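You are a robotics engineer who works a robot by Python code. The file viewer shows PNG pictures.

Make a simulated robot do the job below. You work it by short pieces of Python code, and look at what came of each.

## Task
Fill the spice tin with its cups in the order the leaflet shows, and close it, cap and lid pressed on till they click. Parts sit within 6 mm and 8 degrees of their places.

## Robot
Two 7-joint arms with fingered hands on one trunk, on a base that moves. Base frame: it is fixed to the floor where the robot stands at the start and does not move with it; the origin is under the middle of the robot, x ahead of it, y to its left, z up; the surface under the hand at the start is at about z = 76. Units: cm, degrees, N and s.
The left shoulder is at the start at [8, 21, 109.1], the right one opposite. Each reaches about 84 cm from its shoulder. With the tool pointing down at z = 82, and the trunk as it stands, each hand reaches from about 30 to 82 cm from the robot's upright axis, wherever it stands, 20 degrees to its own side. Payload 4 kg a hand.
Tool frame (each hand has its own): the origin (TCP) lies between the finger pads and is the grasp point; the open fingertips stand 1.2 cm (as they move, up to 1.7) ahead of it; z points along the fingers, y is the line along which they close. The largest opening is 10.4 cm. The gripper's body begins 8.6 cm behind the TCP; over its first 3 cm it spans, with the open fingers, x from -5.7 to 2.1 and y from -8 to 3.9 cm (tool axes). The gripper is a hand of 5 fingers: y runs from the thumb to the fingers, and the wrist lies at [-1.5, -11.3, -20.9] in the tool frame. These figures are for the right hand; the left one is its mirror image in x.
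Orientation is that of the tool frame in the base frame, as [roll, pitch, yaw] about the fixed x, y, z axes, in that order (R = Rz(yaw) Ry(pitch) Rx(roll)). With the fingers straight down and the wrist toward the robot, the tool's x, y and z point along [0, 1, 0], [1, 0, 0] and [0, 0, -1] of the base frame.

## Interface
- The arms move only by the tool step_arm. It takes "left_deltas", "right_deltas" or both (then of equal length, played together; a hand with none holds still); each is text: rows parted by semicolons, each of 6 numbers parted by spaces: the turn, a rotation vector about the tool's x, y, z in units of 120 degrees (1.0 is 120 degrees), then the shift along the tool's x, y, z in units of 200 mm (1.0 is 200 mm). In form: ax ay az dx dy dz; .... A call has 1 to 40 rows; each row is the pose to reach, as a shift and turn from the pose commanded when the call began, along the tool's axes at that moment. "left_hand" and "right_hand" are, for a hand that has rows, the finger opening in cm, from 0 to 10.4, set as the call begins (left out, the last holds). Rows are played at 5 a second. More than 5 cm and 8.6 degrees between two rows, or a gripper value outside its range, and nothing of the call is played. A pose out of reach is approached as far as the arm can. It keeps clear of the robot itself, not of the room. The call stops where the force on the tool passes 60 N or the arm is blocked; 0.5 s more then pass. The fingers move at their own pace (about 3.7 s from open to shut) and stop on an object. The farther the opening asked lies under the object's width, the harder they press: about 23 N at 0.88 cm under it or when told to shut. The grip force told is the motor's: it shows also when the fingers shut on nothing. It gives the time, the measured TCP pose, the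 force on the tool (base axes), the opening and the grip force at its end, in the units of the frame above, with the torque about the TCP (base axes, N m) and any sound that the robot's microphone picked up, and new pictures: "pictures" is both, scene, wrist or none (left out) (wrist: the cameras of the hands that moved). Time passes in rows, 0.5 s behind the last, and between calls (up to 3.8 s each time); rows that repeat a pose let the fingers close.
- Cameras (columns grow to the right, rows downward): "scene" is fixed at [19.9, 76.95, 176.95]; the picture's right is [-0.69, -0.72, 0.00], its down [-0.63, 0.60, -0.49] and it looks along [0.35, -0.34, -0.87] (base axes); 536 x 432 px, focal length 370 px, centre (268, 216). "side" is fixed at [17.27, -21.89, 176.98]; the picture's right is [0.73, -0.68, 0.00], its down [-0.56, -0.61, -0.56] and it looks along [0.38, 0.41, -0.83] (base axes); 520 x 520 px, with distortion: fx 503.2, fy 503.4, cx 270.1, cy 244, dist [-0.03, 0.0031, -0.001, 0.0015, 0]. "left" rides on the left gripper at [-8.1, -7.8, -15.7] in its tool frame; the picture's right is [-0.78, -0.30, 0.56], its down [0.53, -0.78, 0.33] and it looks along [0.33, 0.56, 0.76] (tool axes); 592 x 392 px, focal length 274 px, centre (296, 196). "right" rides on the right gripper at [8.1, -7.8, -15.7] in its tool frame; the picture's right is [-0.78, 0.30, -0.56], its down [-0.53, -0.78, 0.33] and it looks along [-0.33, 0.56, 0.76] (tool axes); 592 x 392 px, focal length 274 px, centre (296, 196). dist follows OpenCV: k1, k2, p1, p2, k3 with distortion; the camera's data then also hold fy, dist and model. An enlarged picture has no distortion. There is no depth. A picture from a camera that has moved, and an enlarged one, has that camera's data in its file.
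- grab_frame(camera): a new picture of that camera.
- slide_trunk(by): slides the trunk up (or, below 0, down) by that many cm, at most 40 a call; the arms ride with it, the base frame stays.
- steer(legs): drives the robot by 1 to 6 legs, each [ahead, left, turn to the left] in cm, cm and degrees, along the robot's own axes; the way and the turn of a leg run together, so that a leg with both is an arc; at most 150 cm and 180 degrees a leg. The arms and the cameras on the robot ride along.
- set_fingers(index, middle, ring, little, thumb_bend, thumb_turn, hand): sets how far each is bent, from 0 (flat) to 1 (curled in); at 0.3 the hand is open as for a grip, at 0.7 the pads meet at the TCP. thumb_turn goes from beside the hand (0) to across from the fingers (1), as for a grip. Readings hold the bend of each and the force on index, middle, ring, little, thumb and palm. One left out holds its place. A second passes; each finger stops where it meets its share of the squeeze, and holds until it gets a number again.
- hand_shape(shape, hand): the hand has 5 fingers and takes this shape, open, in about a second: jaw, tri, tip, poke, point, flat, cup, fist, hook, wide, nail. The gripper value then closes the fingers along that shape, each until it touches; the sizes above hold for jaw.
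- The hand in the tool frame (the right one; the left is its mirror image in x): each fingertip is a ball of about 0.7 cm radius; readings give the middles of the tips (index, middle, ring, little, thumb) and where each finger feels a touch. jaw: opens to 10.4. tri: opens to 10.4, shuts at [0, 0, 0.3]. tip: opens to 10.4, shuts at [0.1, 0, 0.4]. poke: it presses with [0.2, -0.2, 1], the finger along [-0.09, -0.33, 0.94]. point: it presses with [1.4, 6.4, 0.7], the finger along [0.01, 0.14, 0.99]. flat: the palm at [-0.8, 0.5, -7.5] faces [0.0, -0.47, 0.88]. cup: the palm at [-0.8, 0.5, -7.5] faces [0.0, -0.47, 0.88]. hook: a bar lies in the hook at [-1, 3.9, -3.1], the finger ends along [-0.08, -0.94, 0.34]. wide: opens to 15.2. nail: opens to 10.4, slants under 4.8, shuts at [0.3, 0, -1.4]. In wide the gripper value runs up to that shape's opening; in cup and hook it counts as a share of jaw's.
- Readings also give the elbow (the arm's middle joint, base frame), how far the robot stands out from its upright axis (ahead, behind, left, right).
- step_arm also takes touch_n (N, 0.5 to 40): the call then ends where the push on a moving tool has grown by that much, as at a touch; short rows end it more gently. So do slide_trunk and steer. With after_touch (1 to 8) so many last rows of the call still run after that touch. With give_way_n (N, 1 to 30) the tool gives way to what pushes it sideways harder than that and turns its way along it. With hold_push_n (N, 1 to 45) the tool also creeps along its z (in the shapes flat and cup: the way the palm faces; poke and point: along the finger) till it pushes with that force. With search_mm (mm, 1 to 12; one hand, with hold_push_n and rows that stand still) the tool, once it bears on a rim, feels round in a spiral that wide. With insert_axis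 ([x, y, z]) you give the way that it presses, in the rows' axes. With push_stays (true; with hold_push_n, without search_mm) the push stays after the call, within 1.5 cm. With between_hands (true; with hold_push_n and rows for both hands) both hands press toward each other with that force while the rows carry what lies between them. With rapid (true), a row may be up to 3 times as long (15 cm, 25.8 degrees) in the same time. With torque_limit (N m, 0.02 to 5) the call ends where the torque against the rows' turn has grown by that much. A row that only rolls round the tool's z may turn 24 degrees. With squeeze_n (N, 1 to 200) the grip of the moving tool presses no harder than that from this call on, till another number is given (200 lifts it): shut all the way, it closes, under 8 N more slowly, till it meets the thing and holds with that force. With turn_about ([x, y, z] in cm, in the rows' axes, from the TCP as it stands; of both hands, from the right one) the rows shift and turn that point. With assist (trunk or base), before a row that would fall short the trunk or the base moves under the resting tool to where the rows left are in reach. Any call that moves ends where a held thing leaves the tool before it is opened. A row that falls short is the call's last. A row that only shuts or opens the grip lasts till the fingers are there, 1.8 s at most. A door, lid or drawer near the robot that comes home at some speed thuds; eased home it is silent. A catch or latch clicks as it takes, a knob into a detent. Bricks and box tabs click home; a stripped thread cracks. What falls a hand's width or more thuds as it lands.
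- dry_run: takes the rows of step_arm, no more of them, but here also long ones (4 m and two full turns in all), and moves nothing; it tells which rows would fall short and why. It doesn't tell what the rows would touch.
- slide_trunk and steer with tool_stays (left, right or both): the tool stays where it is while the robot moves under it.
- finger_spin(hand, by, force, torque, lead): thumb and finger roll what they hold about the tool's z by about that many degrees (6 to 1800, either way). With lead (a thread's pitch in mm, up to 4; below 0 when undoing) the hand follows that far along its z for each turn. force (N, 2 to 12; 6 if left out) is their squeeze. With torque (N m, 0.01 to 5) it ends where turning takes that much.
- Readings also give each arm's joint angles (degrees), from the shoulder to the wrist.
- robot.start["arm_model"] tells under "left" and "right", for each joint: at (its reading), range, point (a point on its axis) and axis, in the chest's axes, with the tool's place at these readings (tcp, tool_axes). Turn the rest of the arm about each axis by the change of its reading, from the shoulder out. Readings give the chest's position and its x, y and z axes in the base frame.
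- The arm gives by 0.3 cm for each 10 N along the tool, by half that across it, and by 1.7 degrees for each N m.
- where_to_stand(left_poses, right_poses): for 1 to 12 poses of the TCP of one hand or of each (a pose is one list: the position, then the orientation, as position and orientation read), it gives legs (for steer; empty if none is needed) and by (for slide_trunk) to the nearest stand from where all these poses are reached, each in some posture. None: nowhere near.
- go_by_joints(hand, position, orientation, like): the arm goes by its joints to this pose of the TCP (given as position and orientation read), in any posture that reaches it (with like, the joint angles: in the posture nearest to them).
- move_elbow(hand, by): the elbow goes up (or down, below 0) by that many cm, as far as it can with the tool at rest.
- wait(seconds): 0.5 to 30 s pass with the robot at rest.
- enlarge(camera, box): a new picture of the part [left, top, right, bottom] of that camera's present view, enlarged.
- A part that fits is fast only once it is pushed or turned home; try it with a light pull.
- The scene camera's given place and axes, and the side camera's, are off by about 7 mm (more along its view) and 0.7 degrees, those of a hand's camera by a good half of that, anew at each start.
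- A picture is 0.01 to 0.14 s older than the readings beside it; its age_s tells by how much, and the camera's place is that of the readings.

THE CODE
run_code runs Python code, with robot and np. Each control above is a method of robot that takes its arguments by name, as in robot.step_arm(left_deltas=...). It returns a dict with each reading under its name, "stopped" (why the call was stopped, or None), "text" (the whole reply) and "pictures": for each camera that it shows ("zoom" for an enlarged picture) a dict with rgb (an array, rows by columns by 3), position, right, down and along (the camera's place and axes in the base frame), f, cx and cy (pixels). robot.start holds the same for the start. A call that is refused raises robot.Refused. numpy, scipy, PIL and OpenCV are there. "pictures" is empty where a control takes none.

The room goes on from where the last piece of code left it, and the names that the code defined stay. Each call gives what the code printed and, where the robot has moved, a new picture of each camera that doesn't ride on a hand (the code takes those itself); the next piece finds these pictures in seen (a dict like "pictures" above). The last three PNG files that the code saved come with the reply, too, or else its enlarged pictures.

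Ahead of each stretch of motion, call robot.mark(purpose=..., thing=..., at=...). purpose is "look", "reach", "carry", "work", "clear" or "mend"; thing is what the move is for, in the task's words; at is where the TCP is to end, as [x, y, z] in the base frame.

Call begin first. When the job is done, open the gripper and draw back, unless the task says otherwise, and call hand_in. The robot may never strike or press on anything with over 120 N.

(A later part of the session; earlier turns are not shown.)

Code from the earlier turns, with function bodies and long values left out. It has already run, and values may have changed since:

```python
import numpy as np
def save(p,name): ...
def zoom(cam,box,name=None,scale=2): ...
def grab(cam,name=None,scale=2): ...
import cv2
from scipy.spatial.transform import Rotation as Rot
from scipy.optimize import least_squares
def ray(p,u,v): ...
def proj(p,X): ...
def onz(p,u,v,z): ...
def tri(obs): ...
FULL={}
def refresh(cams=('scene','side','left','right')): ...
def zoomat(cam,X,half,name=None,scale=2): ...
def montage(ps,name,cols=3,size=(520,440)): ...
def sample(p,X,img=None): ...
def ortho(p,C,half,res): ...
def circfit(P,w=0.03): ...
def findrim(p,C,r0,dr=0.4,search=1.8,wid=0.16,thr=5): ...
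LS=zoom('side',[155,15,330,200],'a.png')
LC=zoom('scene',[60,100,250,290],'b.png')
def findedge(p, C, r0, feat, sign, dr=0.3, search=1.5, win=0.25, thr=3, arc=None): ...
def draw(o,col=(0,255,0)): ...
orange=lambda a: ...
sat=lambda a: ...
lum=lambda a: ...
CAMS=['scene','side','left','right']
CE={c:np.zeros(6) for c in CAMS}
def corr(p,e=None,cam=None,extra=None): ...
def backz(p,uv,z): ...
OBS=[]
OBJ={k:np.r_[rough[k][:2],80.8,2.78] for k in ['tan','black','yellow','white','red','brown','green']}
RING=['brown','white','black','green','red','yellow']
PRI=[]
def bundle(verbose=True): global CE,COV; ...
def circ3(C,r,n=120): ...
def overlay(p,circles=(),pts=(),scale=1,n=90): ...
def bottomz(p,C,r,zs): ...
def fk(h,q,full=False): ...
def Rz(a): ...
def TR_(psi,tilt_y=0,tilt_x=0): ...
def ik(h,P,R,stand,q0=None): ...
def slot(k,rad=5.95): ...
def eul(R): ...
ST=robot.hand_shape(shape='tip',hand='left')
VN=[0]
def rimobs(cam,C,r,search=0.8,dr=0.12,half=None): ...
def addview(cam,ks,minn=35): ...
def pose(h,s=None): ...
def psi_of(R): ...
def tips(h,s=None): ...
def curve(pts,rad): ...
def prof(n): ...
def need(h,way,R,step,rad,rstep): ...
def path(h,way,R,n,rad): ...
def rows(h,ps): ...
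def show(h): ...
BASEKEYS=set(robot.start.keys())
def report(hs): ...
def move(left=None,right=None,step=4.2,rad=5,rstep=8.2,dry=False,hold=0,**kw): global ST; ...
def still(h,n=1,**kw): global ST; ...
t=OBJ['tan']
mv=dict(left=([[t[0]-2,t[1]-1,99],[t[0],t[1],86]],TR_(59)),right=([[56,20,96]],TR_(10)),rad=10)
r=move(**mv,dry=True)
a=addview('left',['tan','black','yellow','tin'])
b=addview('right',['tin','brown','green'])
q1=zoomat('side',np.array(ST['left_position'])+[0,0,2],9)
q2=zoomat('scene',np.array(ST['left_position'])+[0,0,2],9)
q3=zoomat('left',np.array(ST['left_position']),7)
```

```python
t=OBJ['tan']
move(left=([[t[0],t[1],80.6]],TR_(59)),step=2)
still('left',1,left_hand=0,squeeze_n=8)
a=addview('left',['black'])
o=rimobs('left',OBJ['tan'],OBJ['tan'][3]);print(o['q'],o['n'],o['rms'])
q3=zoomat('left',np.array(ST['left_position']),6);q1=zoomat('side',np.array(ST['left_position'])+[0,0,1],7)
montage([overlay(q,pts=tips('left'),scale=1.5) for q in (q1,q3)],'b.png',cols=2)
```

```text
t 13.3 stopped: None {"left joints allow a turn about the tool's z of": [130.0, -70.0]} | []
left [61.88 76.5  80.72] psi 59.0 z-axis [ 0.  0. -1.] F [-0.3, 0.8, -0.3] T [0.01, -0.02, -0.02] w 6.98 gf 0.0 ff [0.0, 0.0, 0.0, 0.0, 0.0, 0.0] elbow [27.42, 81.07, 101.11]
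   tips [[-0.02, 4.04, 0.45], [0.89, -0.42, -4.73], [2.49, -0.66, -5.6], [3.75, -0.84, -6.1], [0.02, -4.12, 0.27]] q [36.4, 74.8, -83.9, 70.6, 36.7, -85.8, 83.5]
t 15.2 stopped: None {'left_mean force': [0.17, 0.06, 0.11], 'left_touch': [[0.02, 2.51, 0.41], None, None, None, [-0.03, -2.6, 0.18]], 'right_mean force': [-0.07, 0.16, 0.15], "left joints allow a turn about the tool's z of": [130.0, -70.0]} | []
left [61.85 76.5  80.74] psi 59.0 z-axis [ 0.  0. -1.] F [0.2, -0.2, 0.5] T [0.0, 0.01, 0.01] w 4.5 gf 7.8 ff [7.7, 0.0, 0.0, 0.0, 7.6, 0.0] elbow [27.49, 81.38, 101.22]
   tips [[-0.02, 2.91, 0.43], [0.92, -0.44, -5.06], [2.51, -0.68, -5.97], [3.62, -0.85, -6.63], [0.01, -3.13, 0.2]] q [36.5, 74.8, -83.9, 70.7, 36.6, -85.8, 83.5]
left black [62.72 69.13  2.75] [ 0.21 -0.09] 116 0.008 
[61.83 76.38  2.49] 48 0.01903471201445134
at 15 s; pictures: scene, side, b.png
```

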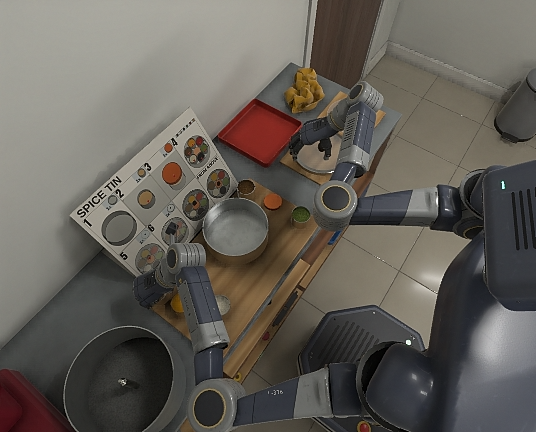

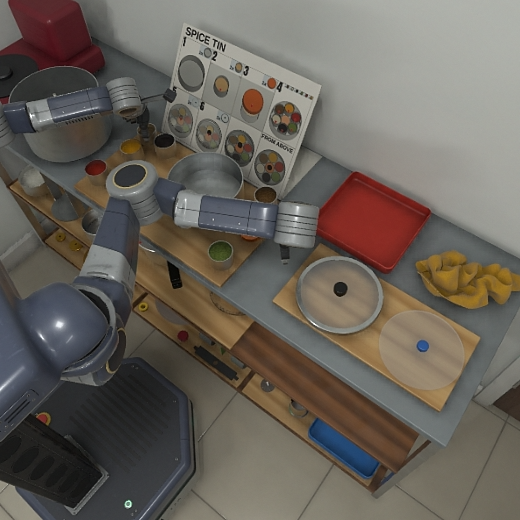

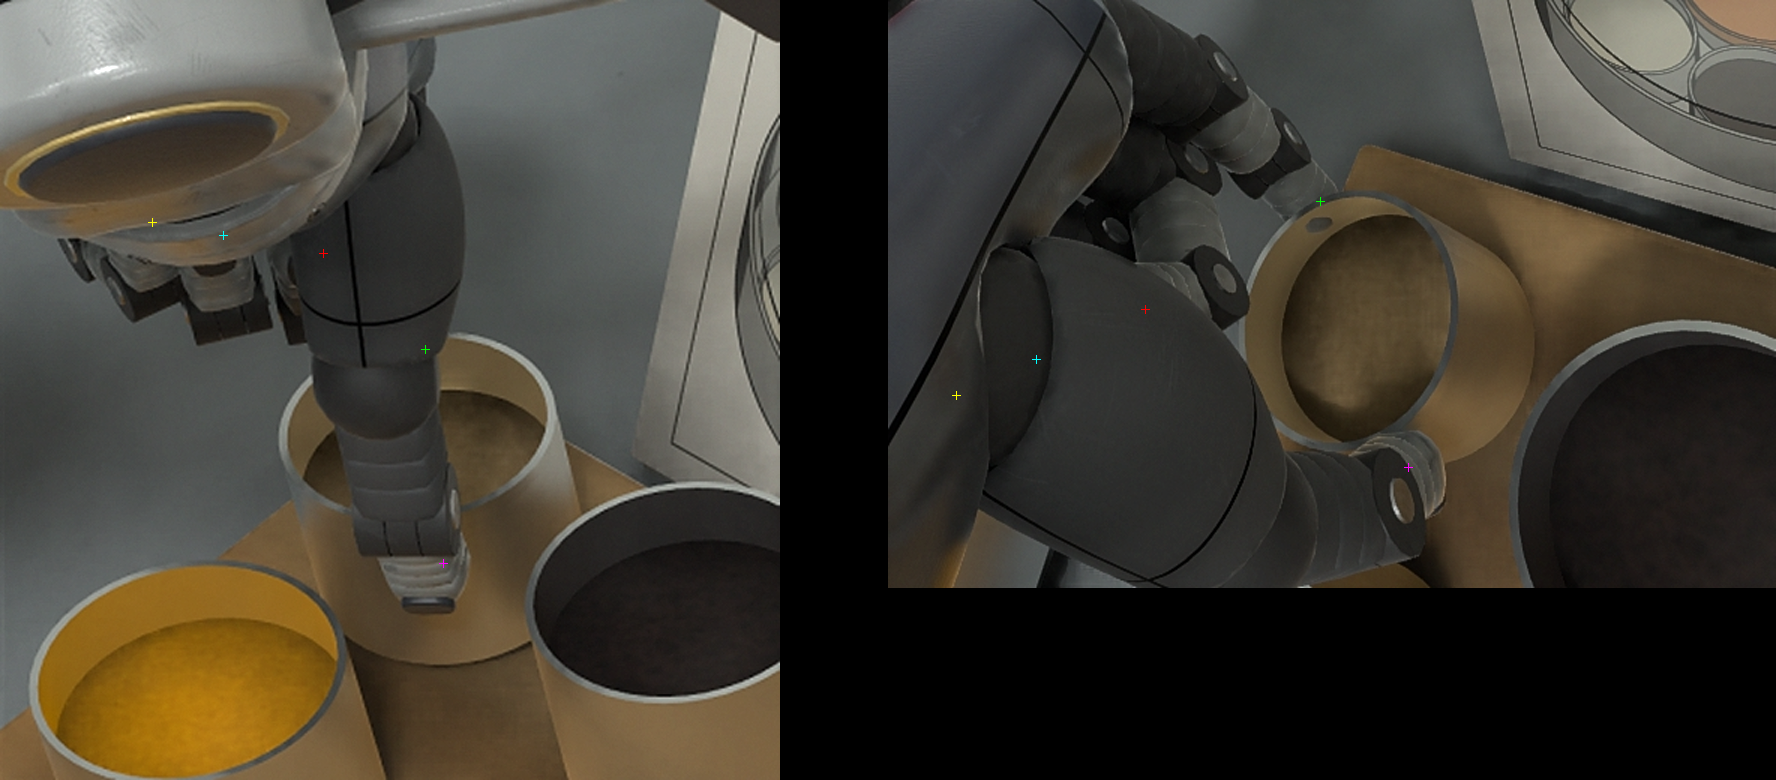

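```python
T=OBJ['tin'];P,_=pose('left');ZG=P[2]
robot.mark(purpose='carry',thing='centre cup',at=[T[0],T[1],81.0])
move(left=([[P[0],P[1],90.5],[T[0],T[1],90.5],[T[0]+.09,T[1]+.05,82.2]],TR_(30)),step=3.2,rad=5)
a=addview('left',['tin','green','brown'])
montage([FULL['left']]+a,'a.png',cols=2)
```

```text
t 18.0 stopped: stopped in row 12 (left hand): the held thing left the tool; the commanded pose is now the measured one {"left joints allow a turn about the tool's z of": [160.0, -80.0], 'stopped in row 12 (left hand)': 'the held thing left the tool; the commanded pose is now the measured one'} | []
left [60.84 53.75 90.47] psi 37.4 z-axis [-0. -0. -1.] F [-0.1, -0.3, 0.0] T [-0.01, -0.02, -0.02] w 2.06 gf 0.1 ff [0.0, 0.0, 0.1, 0.0, 0.0, 0.0] elbow [35.32, 73.2, 106.12]
   tips [[0.01, 1.61, 0.35], [0.87, -0.4, -4.77], [2.5, -0.71, -5.56], [3.6, -0.9, -6.22], [-0.01, -1.87, 0.36]] q [15.2, 84.9, -78.8, 81.0, 45.6, -99.3, 85.7]
left tin [60.71 49.17  9.13] [-0.01 -0.06] 77 0.011 
left green fail 629 is not a number from 0 to 592
left brown [69.71 37.09  2.75] [ 0.02 -0.07] 37 0.003
at 18 s; pictures: scene, side, a.png
```

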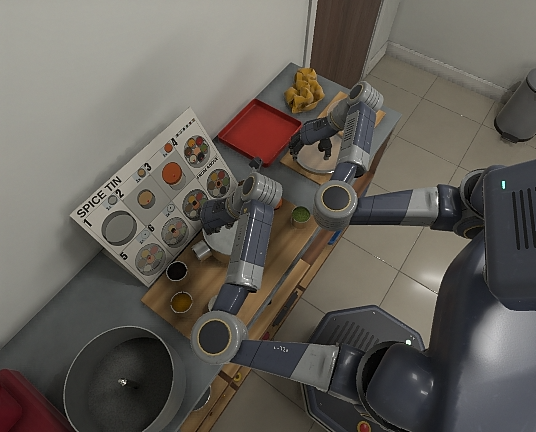

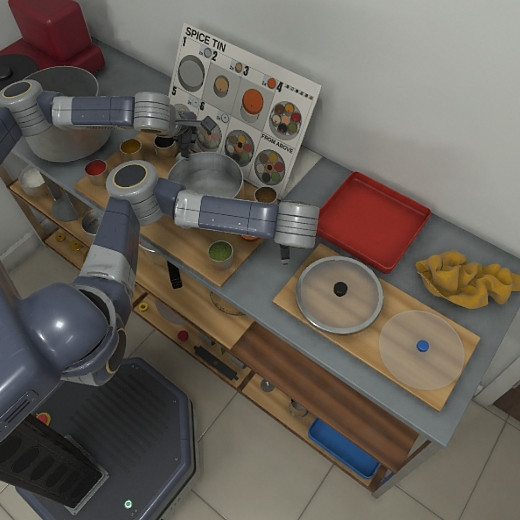

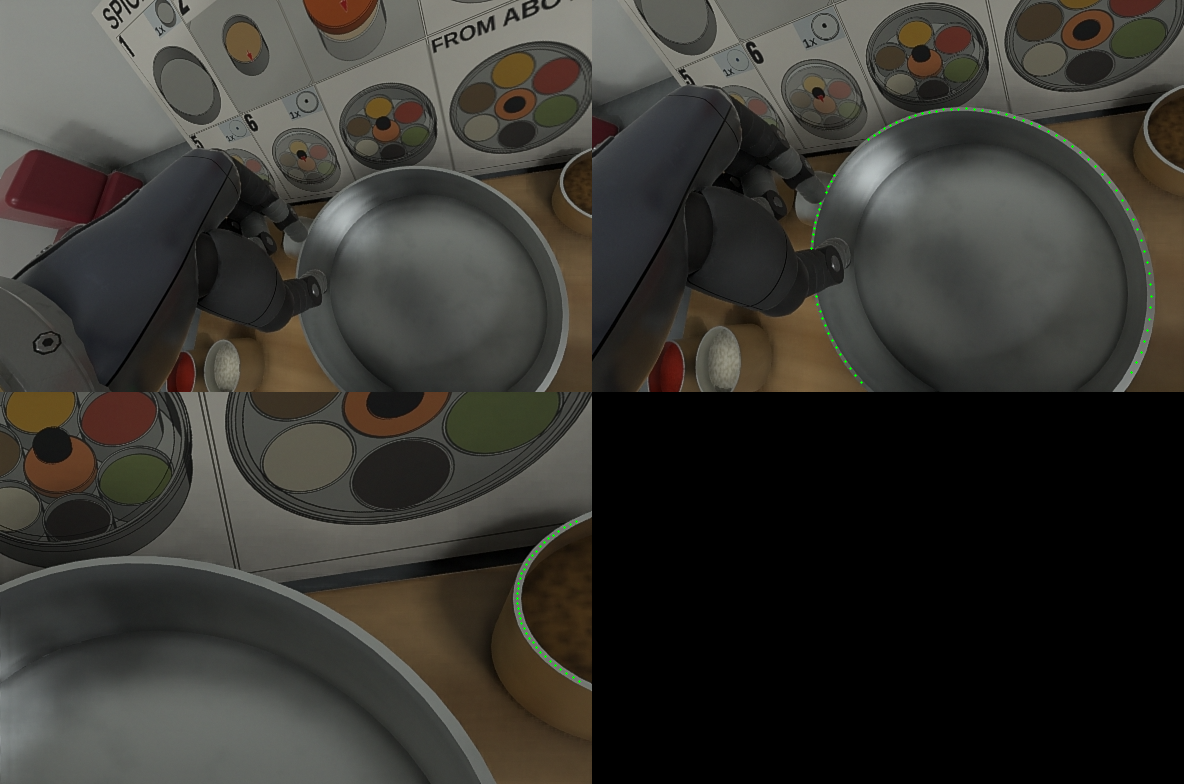

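```python
print(ST['text'])
refresh()
q=zoomat('scene',[62,61.5,80],7,'a.png');q2=zoomat('side',[62,61.5,83],10,'b.png');q3=zoomat('scene',[58,66,80],18,'c.png')
```

```text
clock: 18.0
left_position: [60.84, 53.75, 90.47]
left_orientation: [-179.8, 0.1, 127.4]
left_ft_force: [-0.1, -0.3, 0.0]
left_wrist_torque: [-0.01, -0.02, -0.02]
left_grip_width: 2.06
left_grip_force: 0.1
left_shape: tip
left_bend: [0.63, 0.93, 0.95, 0.96, 0.61, 1.0]
left_finger forces: [0.0, 0.0, 0.1, 0.0, 0.0, 0.0]
left_fingertips: [[0.01, 1.61, 0.35], [0.87, -0.4, -4.77], [2.5, -0.71, -5.56], [3.6, -0.9, -6.22], [-0.01, -1.87, 0.36]]
left_joint angles: [15.2, 84.9, -78.8, 81.0, 45.6, -99.3, 85.7]
left_elbow: [35.32, 73.2, 106.12]
right_position: [59.77, 19.96, 90.04]
right_orientation: [-179.7, -0.2, 134.7]
right_ft_force: [0.0, 0.2, -0.1]
right_wrist_torque: [0.02, -0.02, 0.0]
right_grip_width: 7.63
right_grip_force: 0.1
right_shape: jaw
right_bend: [0.41, 0.41, 0.41, 0.42, 0.4, 0.99]
right_finger forces: [0.0, 0.1, 0.0, 0.0, 0.0, 0.1]
right_fingertips: [[0.62, 4.43, 0.42], [-1.15, 4.38, 0.38], [-2.71, 4.66, 0.02], [-4.29, 4.59, -1.46], [0.03, -4.51, 0.37]]
right_joint angles: [-27.4, 86.4, 82.5, 96.6, -50.1, -104.4, -96.1]
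right_elbow: [38.73, 37.25, 106.78]
left joints allow a turn about the tool's z of: [160.0, -80.0]
trunk travel left (down, up): [-46.6, 37.4]
robot x, y, heading: [4.74, 36.43, 9.8]
stands out: [62.4, 27.0, 37.5, 39.4]
chest position: [5.08, 36.95, 109.06]
chest axes: [[0.985, 0.1727, -0.0032], [-0.1727, 0.985, -0.0003], [0.0031, 0.0008, 1.0]]
stopped in row 12 (left hand): the held thing left the tool; the commanded pose is now the measured one
at 19 s; pictures: a.png, b.png, c.png
```

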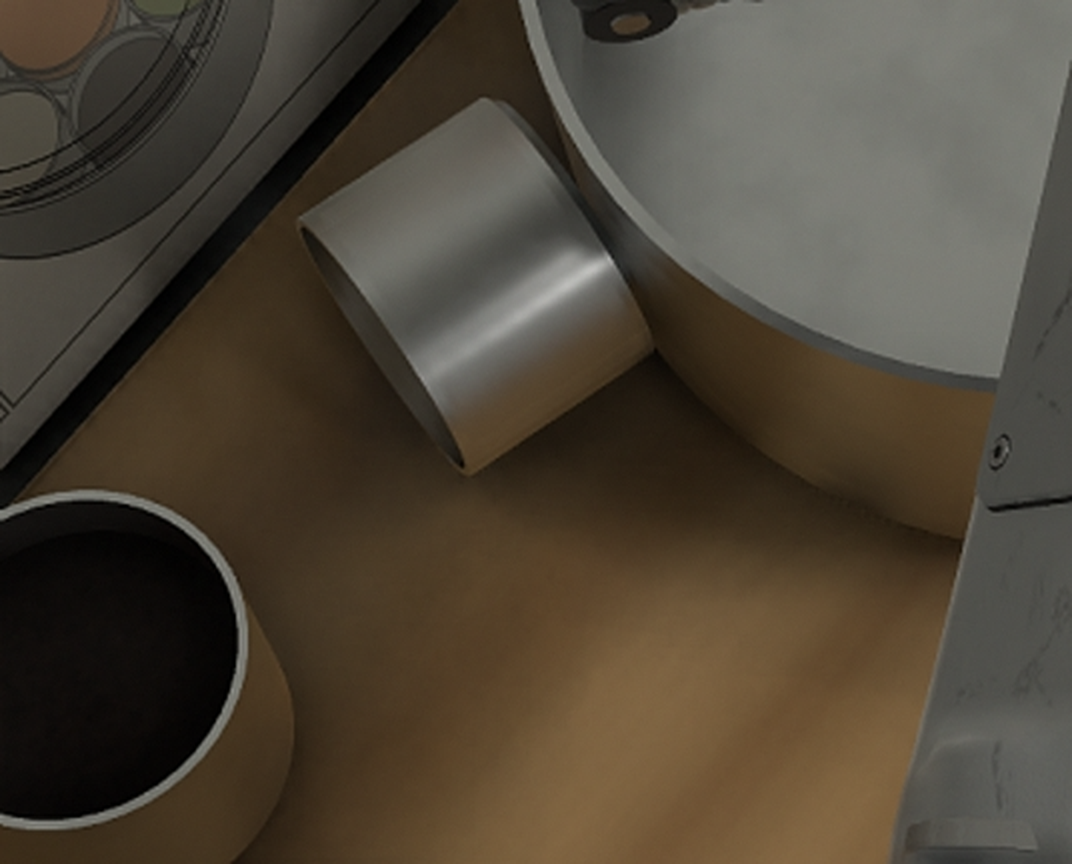

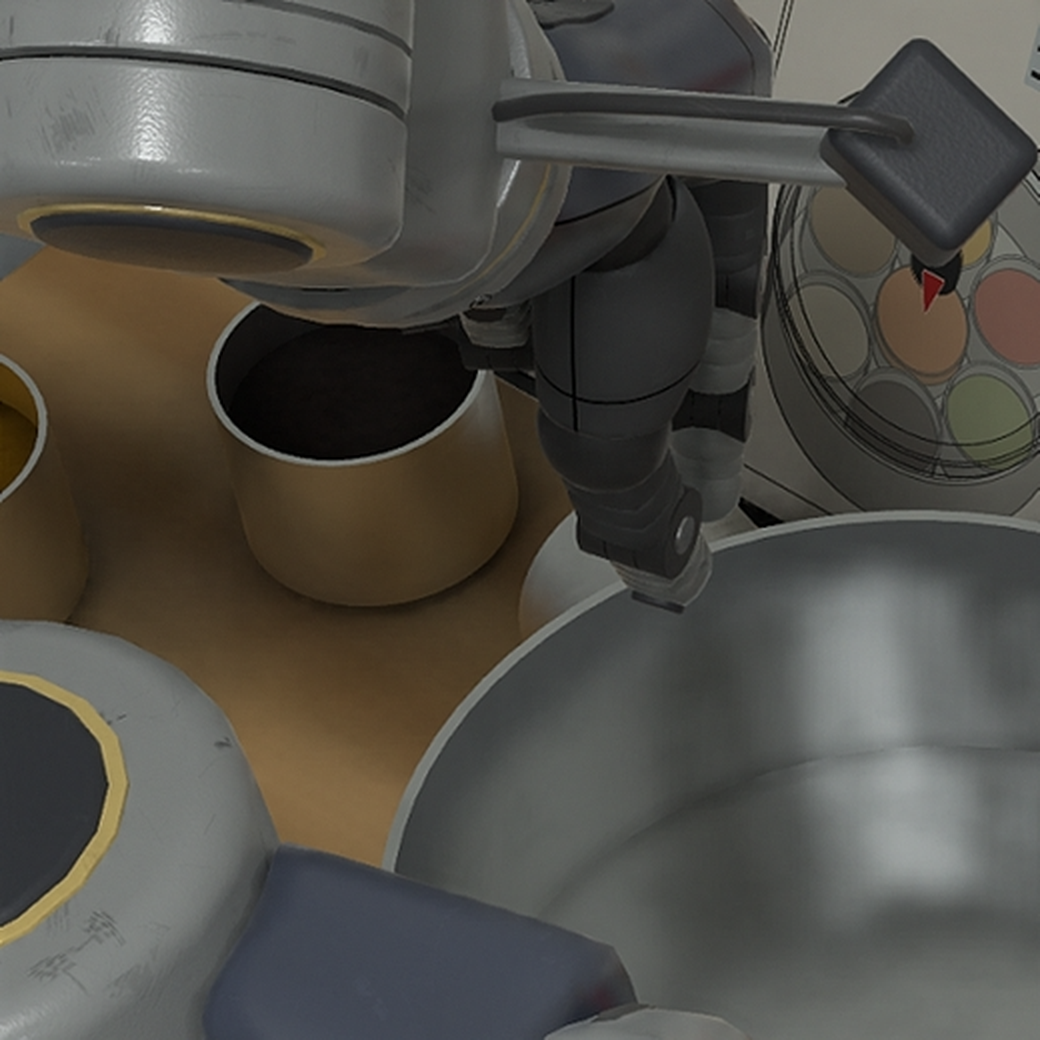

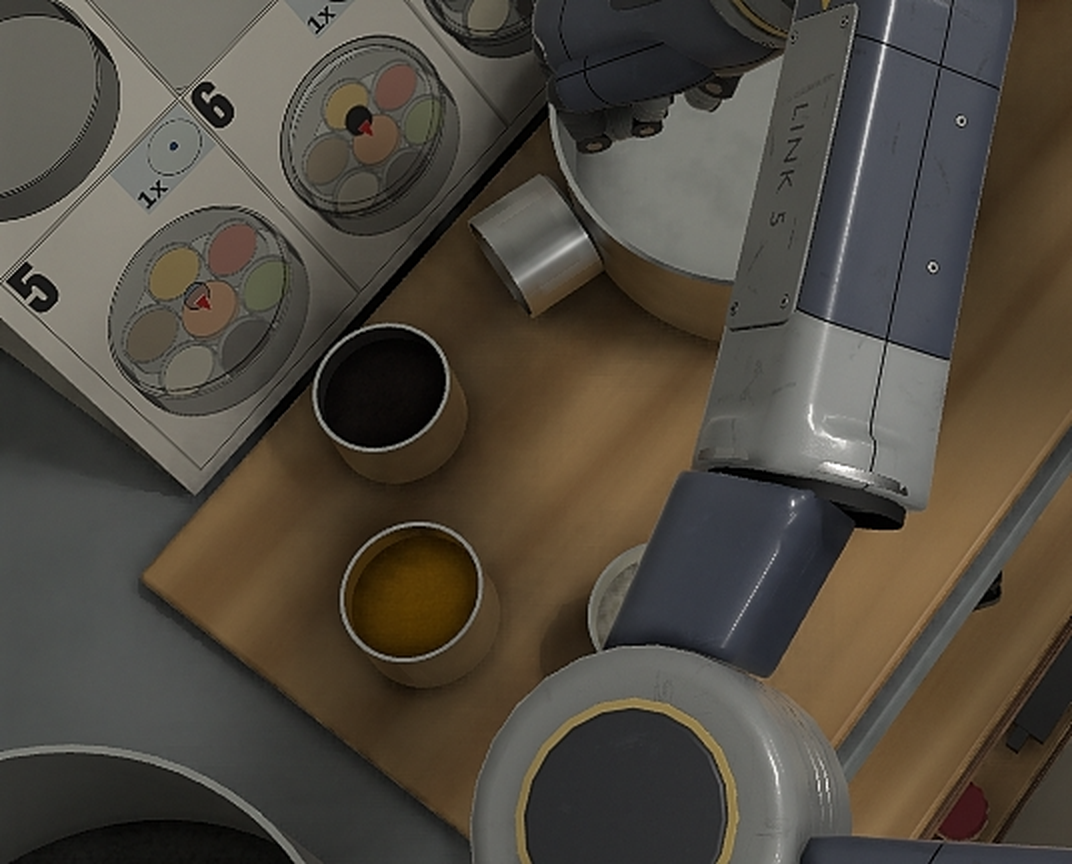

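```python
import inspect
SV=np.array([.11,.11,.11,.09,.09,.09])
def bundle(verbose=True):
    global CE,VE
    ks=sorted({o[0] for o in OBS}); vs=sorted({o[2] for o in OBS if o[2]})
    x0=np.r_[np.concatenate([CE[c] for c in CAMS]),np.concatenate([OBJ[k] for k in ks]),np.zeros(6*len(vs))]
    def un(x): return {c:x[6*i:6*i+6] for i,c in enumerate(CAMS)},{k:x[24+4*i:28+4*i] for i,k in enumerate(ks)},{v:x[24+4*len(ks)+6*i:24+4*len(ks)+6*i+6] for i,v in enumerate(vs)}
    def f(x,show=False):
        ce,ob,ve=un(x);r=[]
        for k,c,v,p,uv in OBS:
            uv=uv[::3];P=backz(corr(p,ce[c],c,ve.get(v)),uv,ob[k][2]);e=np.hypot(*(P[:,:2]-ob[k][:2]).T)-ob[k][3]
            s=0.05 if k.startswith(('lid','inner','cap')) else 0.015
            r.append(e/s/np.sqrt(max(1,len(uv)/6)))
            if show and np.sqrt((e**2).mean())>0.035: print('  res',k,c,v,round(np.sqrt((e**2).mean()),3))
        for c in CAMS:
            s=np.array([.45,.45,.8,.45,.45,.45])*(1 if c in('scene','side') else .55); r.append(ce[c]/s)
        for v in vs: r.append(ve[v]/SV)
        A=np.array([ob[k] for k in RING]);r.append((A[:,2]-A[:,2].mean())/0.01);r.append((A[:,3]-A[:,3].mean())/0.003)
        r.append(np.array([(ob[k][i]-val)/s for k,i,val,s in PRI]))
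        return np.concatenate(r)
    s=least_squares(f,x0,max_nfev=6);ce,ob,VE=un(s.x);CE={c:ce[c].copy() for c in CAMS};OBJ.update({k:ob[k].copy() for k in ks})
    sd=un(np.sqrt(np.diag(np.linalg.inv(s.jac.T@s.jac))))
    if verbose:
        f(s.x,True);print('cost',s.cost)
        for c in CAMS: print(c,CE[c],sd[0][c])
        for k in ks: print(k,OBJ[k],sd[1][k])
        for v in vs: print(v,VE[v])
addview('scene',['tin','black','yellow'])
bundle()
ZB=OBJ['white'][2]-4.04
qc=corr(q)
c4=np.array([onz(qc,u/2,v/2,ZB+2.55) for u,v in [(299,220),(468,474),(485,97),(657,347)]]);print(c4)
op=c4[:2].mean(0);bo=c4[2:].mean(0);print(op,bo,np.linalg.norm(op-bo),np.degrees(np.arctan2(*(op-bo)[1::-1])),np.linalg.norm(c4[0]-c4[1]),np.degrees(np.arctan2(*(c4[0]-c4[1])[1::-1])))
LS['cam']='side';LC['cam']='scene'
cs,cc=corr(LS),corr(LC)
BLi=tri([(cs,80/2,654/2),(cc,513/2,835/2)])[0];TLi=tri([(cs,190/2,117/2),(cc,204/2,549/2)])[0];TRi=tri([(cs,920/2,463/2),(cc,715/2,80/2)])[0]
LN=np.cross(TRi-TLi,BLi-TLi);LN/=np.linalg.norm(LN);LN*=-np.sign(LN[0]);print(BLi,TLi,TRi,LN)
```

```text
scene tin [60.84 49.55  8.83] [0.12 0.32] 18 0.013 REJ
scene black [62.5  69.23  2.75] [-0.  0.] 120 0.004 
scene yellow [54.79 73.62  2.75] [-0.  0.] 120 0.003 
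cost 58.969582795491185
scene [ 0.2   0.06  0.02 -0.22  0.32  0.16] [0.14 0.16 0.22 0.06 0.07 0.08]
side [-0.28  0.1   0.67  0.12 -0.1   0.07] [0.18 0.16 0.26 0.04 0.06 0.08]
left [-0.19 -0.26  0.29  0.39 -0.48  0.19] [0.14 0.11 0.18 0.08 0.08 0.09]
right [-0.08 -0.07  0.08  0.32 -0.18 -0.15] [0.14 0.13 0.19 0.08 0.07 0.09]
black [62.58 69.21 81.62  2.75] [0.1  0.1  0.22 0.01]
brown [69.72 37.12 81.62  2.75] [0.12 0.12 0.22 0.01]
cap [61.6  33.45 78.51  2.83] [0.12 0.11 0.23 0.03]
green [51.19 32.03 81.62  2.75] [0.11 0.11 0.22 0.01]
inner [ 67.9  -12.85  77.41   8.86] [0.17 0.17 0.23 0.02]
lid [64.49  7.38 78.76  8.59] [0.14 0.14 0.23 0.02]
red [44.02 73.39 81.62  2.75] [0.1  0.09 0.22 0.01]
tan [61.88 76.68 81.22  2.47] [0.1  0.1  0.22 0.01]
tin [60.76 49.21 84.21  9.16] [0.1  0.1  0.22 0.02]
white [47.38 67.06 81.61  2.75] [0.1  0.09 0.22 0.01]
yellow [54.86 73.62 81.61  2.75] [0.1  0.1  0.22 0.01]
left0 [ 0.08  0.    0.01 -0.08  0.01  0.  ]
left1 [ 0.02  0.03  0.06  0.03 -0.04  0.02]
left4 [ 0.07 -0.09 -0.02 -0.03 -0.05 -0.03]
left6 [-0.15  0.07 -0.05  0.01  0.02  0.  ]
left7 [ 0.07 -0.05  0.03  0.13  0.06 -0.02]
right0 [-0.03 -0.06 -0.06 -0.01  0.05 -0.  ]
right2 [-0.02 -0.01  0.08  0.05 -0.07  0.03]
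right5 [-0.01  0.1  -0.03 -0.01  0.01  0.02]
[[66.72 61.65 80.12]
 [61.25 62.5  80.12]
 [66.33 58.   80.12]
 [60.83 58.87 80.12]]
[63.99 62.08 80.12] [63.58 58.43 80.12] 3.6640752395507876 83.64487107712397 5.536702906208643 -8.914670910764348
[66.73 76.53 77.35] [ 79.71  79.02 100.22] [ 87.    39.54 100.23] [-0.85 -0.16  0.5 ]
at 19 s; pictures: 124_zoom.png, 125_zoom.png, 126_zoom.png
```

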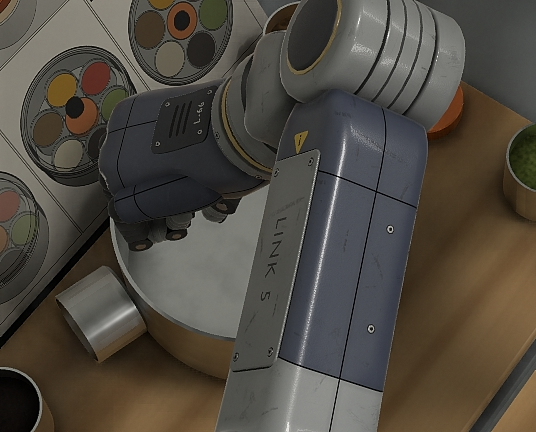

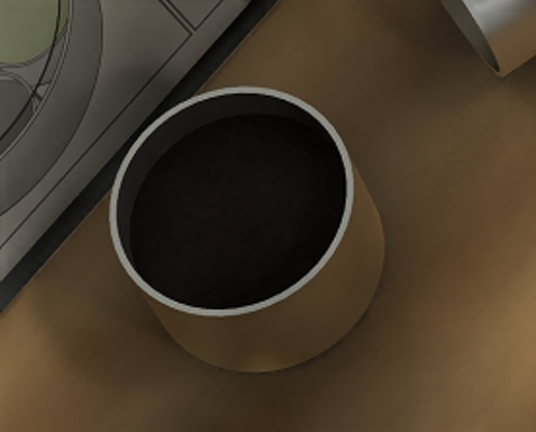

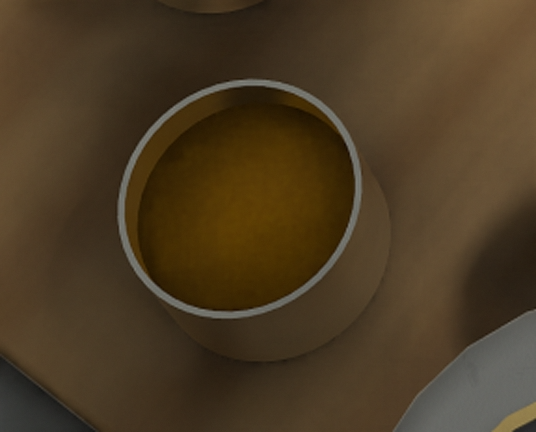

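```python
LC0=np.array([63.79,60.25,80.12]);AH=83.6;av=np.array([np.cos(np.radians(AH)),np.sin(np.radians(AH)),0])
robot.mark(purpose='mend',thing='centre cup',at=list(LC0))
ST=robot.hand_shape(shape='tri',hand='left');show('left')
Rg=TR_(AH-90,tilt_y=-32)
move(left=([LC0+[0,-1,9],LC0+[0,0.6,5]],Rg),left_hand=6.8,rad=4)
refresh()
q1=zoomat('left',LC0+[0,0,2],9);q2=zoomat('scene',LC0+[0,2,3],11);q3=zoomat('side',LC0+[0,0,4],11)
def cyl_pts(C,a,r=2.545,L=3.65,n=40):
    a=np.array(a,float);u=np.cross(a,[0.3,0.2,1]);u/=np.linalg.norm(u);v=np.cross(a,u);t=np.linspace(0,2*np.pi,n)
    return np.concatenate([C+s*a*L/2+r*(np.outer(np.cos(t),u)+np.outer(np.sin(t),v)) for s in(1,-1)])
def dots(p,X,im=None,col=(0,255,0),scale=1):
    im=overlay(p,scale=scale) if im is None else im
    for u,v in proj(corr(p),X)*scale: cv2.circle(im,(int(u),int(v)),1,col,-1)
    return im
montage([dots(q,cyl_pts(LC0,av),overlay(q,pts=tips('left'))) for q in (q1,q2,q3)],'b.png')
```

```text
left [60.84 53.75 90.45] psi 37.4 z-axis [-0.   -0.01 -1.  ] F [1.1, -0.1, -0.2] T [0.02, 0.0, -0.02] w 9.68 gf 0.1 ff [0.0, 0.0, 0.0, 0.0, 0.0, 0.0] elbow [35.32, 73.2, 106.12]
   tips [[-0.87, 5.2, 0.46], [1.0, 5.38, 0.41], [2.5, -0.71, -5.56], [3.6, -0.9, -6.22], [-0.14, -5.75, 0.19]] q [15.2, 84.9, -78.8, 81.0, 45.6, -99.3, 85.7]
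t 22.1 stopped: None {"left joints allow a turn about the tool's z of": [60.0, -120.0]} | []
left [63.86 60.9  84.98] psi -6.4 z-axis [-0.06 -0.52 -0.85] F [-0.5, -0.6, -0.4] T [0.02, -0.01, -0.04] w 6.75 gf 0.1 ff [0.1, 0.1, 0.0, 0.1, 0.1, 0.0] elbow [24.93, 80.11, 94.83]
   tips [[-0.97, 4.08, 0.45], [0.93, 4.14, 0.39], [2.5, -0.7, -5.47], [3.62, -0.82, -6.21], [0.01, -4.18, 0.3]] q [39.6, 64.0, -64.0, 67.6, 82.4, -61.6, 8.5]
at 22 s; pictures: scene, side, b.png
```

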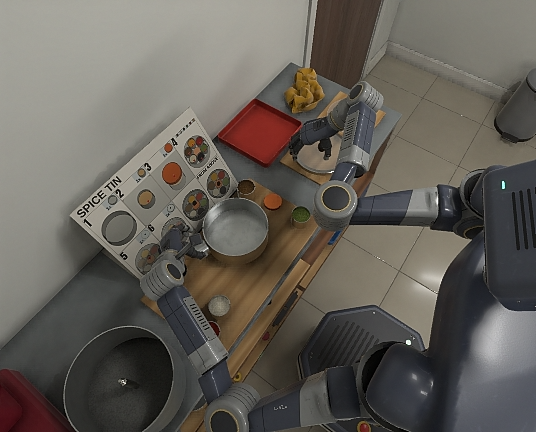

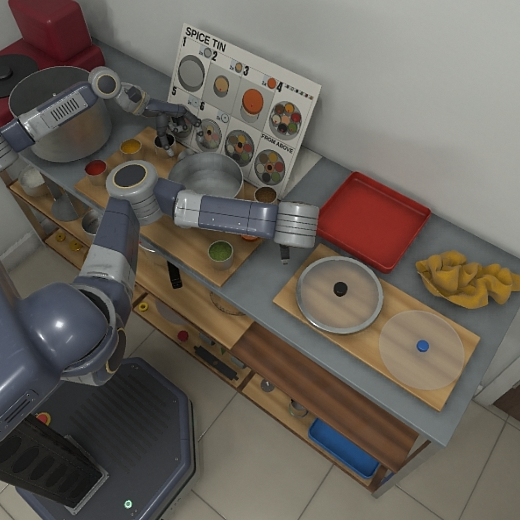

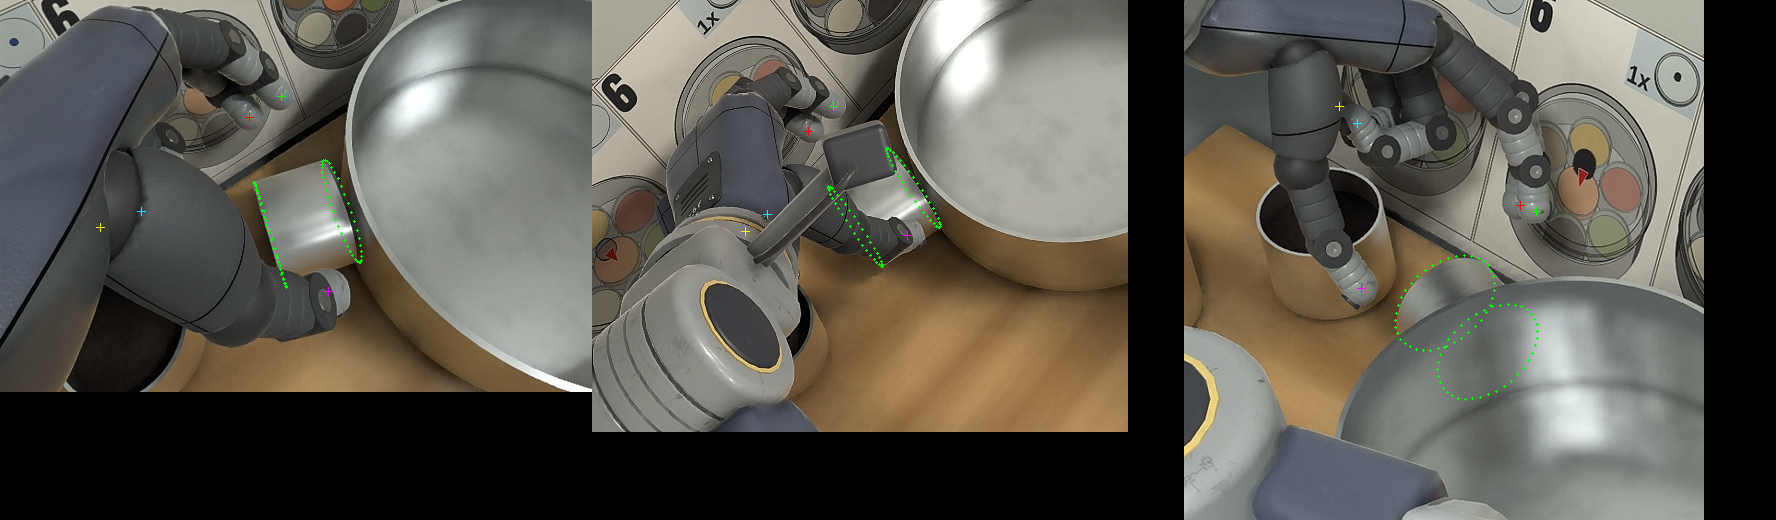

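```python
G=LC0+0.1*av-[0,0,0.25]-0.35*Rg[:,2]
move(left=([G],Rg),step=1.5,touch_n=4)
if ST['stopped'] is None:
    still('left',1,left_hand=0,squeeze_n=3)
refresh()
q1=zoomat('left',LC0+[0,0,1],6);q2=zoomat('scene',LC0+[0,2,3],11);q3=zoomat('side',LC0+[0,0,4],11)
montage([dots(q,cyl_pts(LC0,av),overlay(q,pts=tips('left'))) for q in (q1,q2,q3)],'b.png')
```

```text
t 24.5 stopped: None {"left joints allow a turn about the tool's z of": [60.0, -120.0]} | []
left [63.82 60.6  80.36] psi -6.6 z-axis [-0.06 -0.53 -0.84] F [-0.2, -0.3, 0.4] T [-0.01, 0.01, -0.03] w 6.75 gf 0.1 ff [0.1, 0.1, 0.0, 0.0, 0.0, 0.1] elbow [24.28, 79.05, 93.01]
   tips [[-0.97, 4.08, 0.45], [0.93, 4.14, 0.39], [2.5, -0.7, -5.47], [3.62, -0.82, -6.21], [0.01, -4.18, 0.3]] q [39.0, 59.4, -65.8, 64.6, 81.9, -57.7, 4.1]
t 26.0 stopped: None {'left_mean force': [-0.09, -0.03, 0.25], 'left_touch': [[-0.88, 2.43, 0.64], [0.97, 2.37, 0.42], None, None, [-0.03, -2.6, 0.28]], 'right_mean force': [-0.08, -0.03, 0.06], "left joints allow a turn about the tool's z of": [60.0, -120.0]} | []
left [63.79 60.63 80.39] psi -6.6 z-axis [-0.06 -0.53 -0.84] F [0.0, 0.3, 0.3] T [0.03, 0.02, 0.03] w 4.6 gf 2.8 ff [1.4, 1.2, 0.0, 0.1, 2.7, 0.0] elbow [24.28, 79.05, 93.01]
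   tips [[-0.91, 2.84, 0.41], [0.87, 2.99, 0.36], [2.58, -0.67, -5.86], [3.77, -0.75, -6.5], [-0.03, -3.32, 0.34]] q [39.1, 59.4, -65.8, 64.6, 81.9, -57.7, 4.1]
at 26 s; pictures: scene, side, b.png
```

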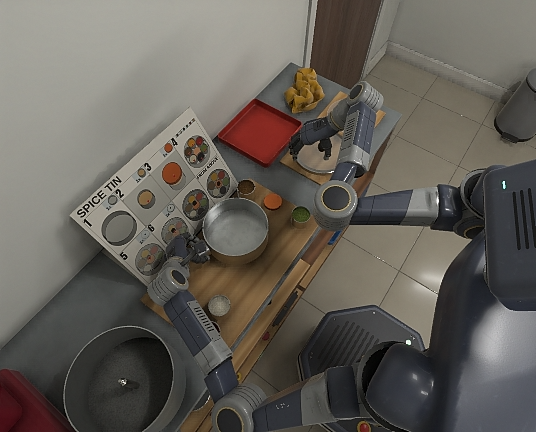

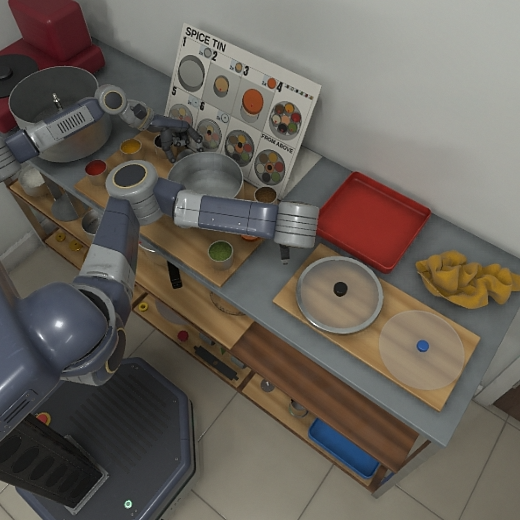

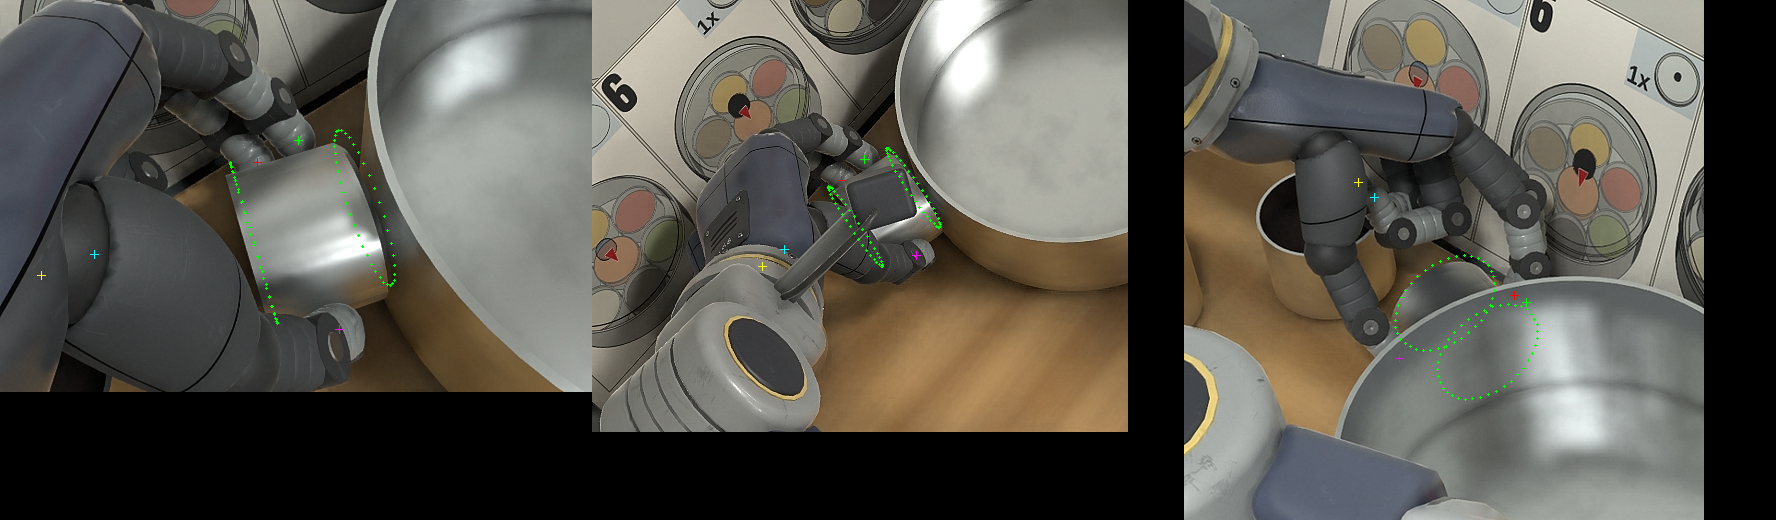

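```python
HB={'left':[250,215,390,308],'right':[202,215,342,308]}
def handpic(h):
    p=zoom(h,HB[h]);p['cam']=h;p['t']=ST['clock'];p['st']=ST;return p
H0=handpic('left')
P,_=pose('left')
move(left=([P+[-0.3,0.7,2.0]],TR_(AH-90,tilt_y=-22)),step=1.0)
H1=handpic('left')
def diffim(a,b):
    A=np.clip(lum(a['rgb'].astype(float))*1.6,0,255);B=np.clip(lum(b['rgb'].astype(float))*1.6,0,255);return np.stack([A,B,B],-1).astype(np.uint8)
montage([H0,H1,diffim(H0,H1)],'a.png')
```

```text
t 27.3 stopped: None {'left_touch': [[-0.79, 2.29, 0.56], [0.88, 2.39, 0.42], None, None, [0.0, -2.68, 0.31]], "left joints allow a turn about the tool's z of": [70.0, -120.0]} | []
left [63.44 61.16 82.25] psi -6.3 z-axis [-0.04 -0.37 -0.93] F [-0.3, 0.0, -0.5] T [0.0, 0.01, 0.02] w 4.51 gf 3.0 ff [1.2, 1.6, 0.0, 0.0, 3.0, 0.0] elbow [24.97, 80.83, 95.72]
   tips [[-0.91, 2.84, 0.41], [0.87, 2.99, 0.36], [2.51, -0.61, -6.02], [3.56, -0.75, -6.68], [-0.03, -3.32, 0.34]] q [40.4, 64.6, -70.6, 72.1, 73.1, -58.5, 13.1]
at 27 s; pictures: scene, side, a.png
```

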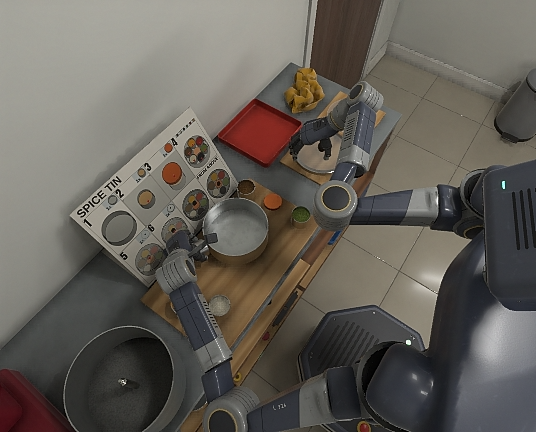

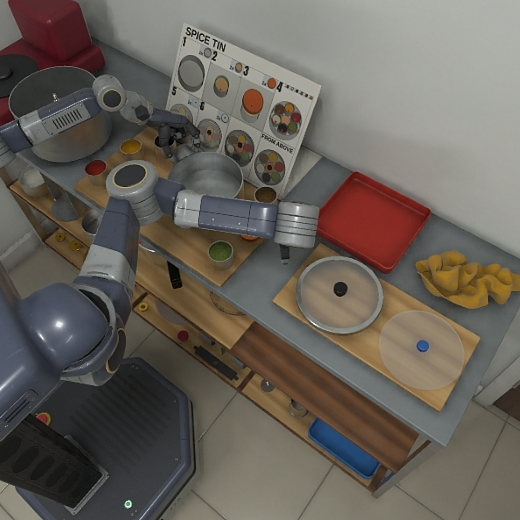

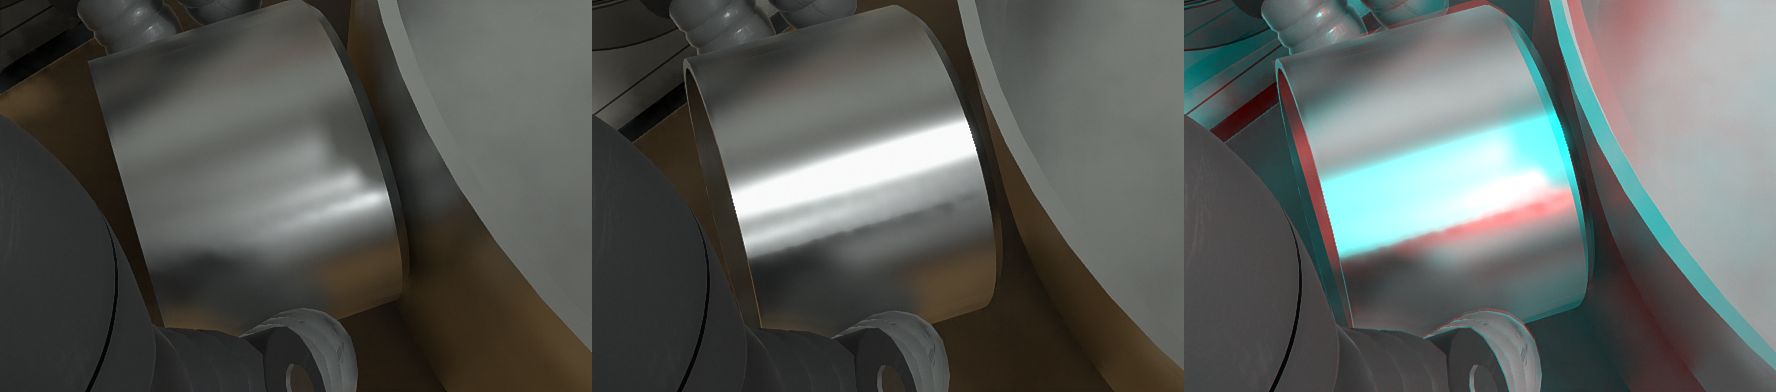

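```python
H2=handpic('left')
P,_=pose('left');T=OBJ['tin']
Rf=TR_(-60,tilt_y=37)
E=np.array([T[0],T[1],80.75])-0.45*Rf[:,2]+0.2*Rf[:,1]
mv=dict(left=([[P[0]+.2,P[1]+1.0,89.3],[E[0],E[1],89.3],E],Rf),step=3,rad=4)
r=move(**mv,dry=True)
if 'every row is in reach' in r['text']:
    robot.mark(purpose='mend',thing='centre cup',at=list(E))
    move(**mv)
H3=handpic('left');refresh()
montage([H2,H3,FULL['left'],zoomat('scene',E,13),zoomat('side',E,13)],'a.png')
```

```text
dry 12 every row is in reach
left fingertips at the last pose, as now bent (base frame): [[61.7, 46.2, 80.3], [63.0, 46.9, 81.4], [59.0, 48.7, 87.4], [59.3, 49.1, 88.6], [59.2, 51.9, 80.9]]
t 30.7 stopped: None {'left_touch': [[-0.84, 2.33, 0.62], [0.87, 2.44, 0.47], None, None, [-0.14, -2.69, 0.34]], "left joints allow a turn about the tool's z of": [180.0, -210.0]} | []
left [60.58 48.9  81.22] psi -59.8 z-axis [ 0.51  0.3  -0.8 ] F [0.2, -0.3, 0.2] T [0.03, -0.03, 0.0] w 4.47 gf 3.1 ff [1.6, 1.3, 0.0, 0.0, 2.9, 0.0] elbow [29.37, 78.59, 99.3]
   tips [[-0.91, 2.84, 0.41], [0.87, 2.99, 0.36], [2.49, -0.63, -6.09], [3.67, -0.7, -6.67], [-0.07, -3.27, 0.33]] q [30.3, 70.7, -93.5, 94.7, 35.7, -49.1, -3.3]
at 31 s; pictures: scene, side, a.png
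```

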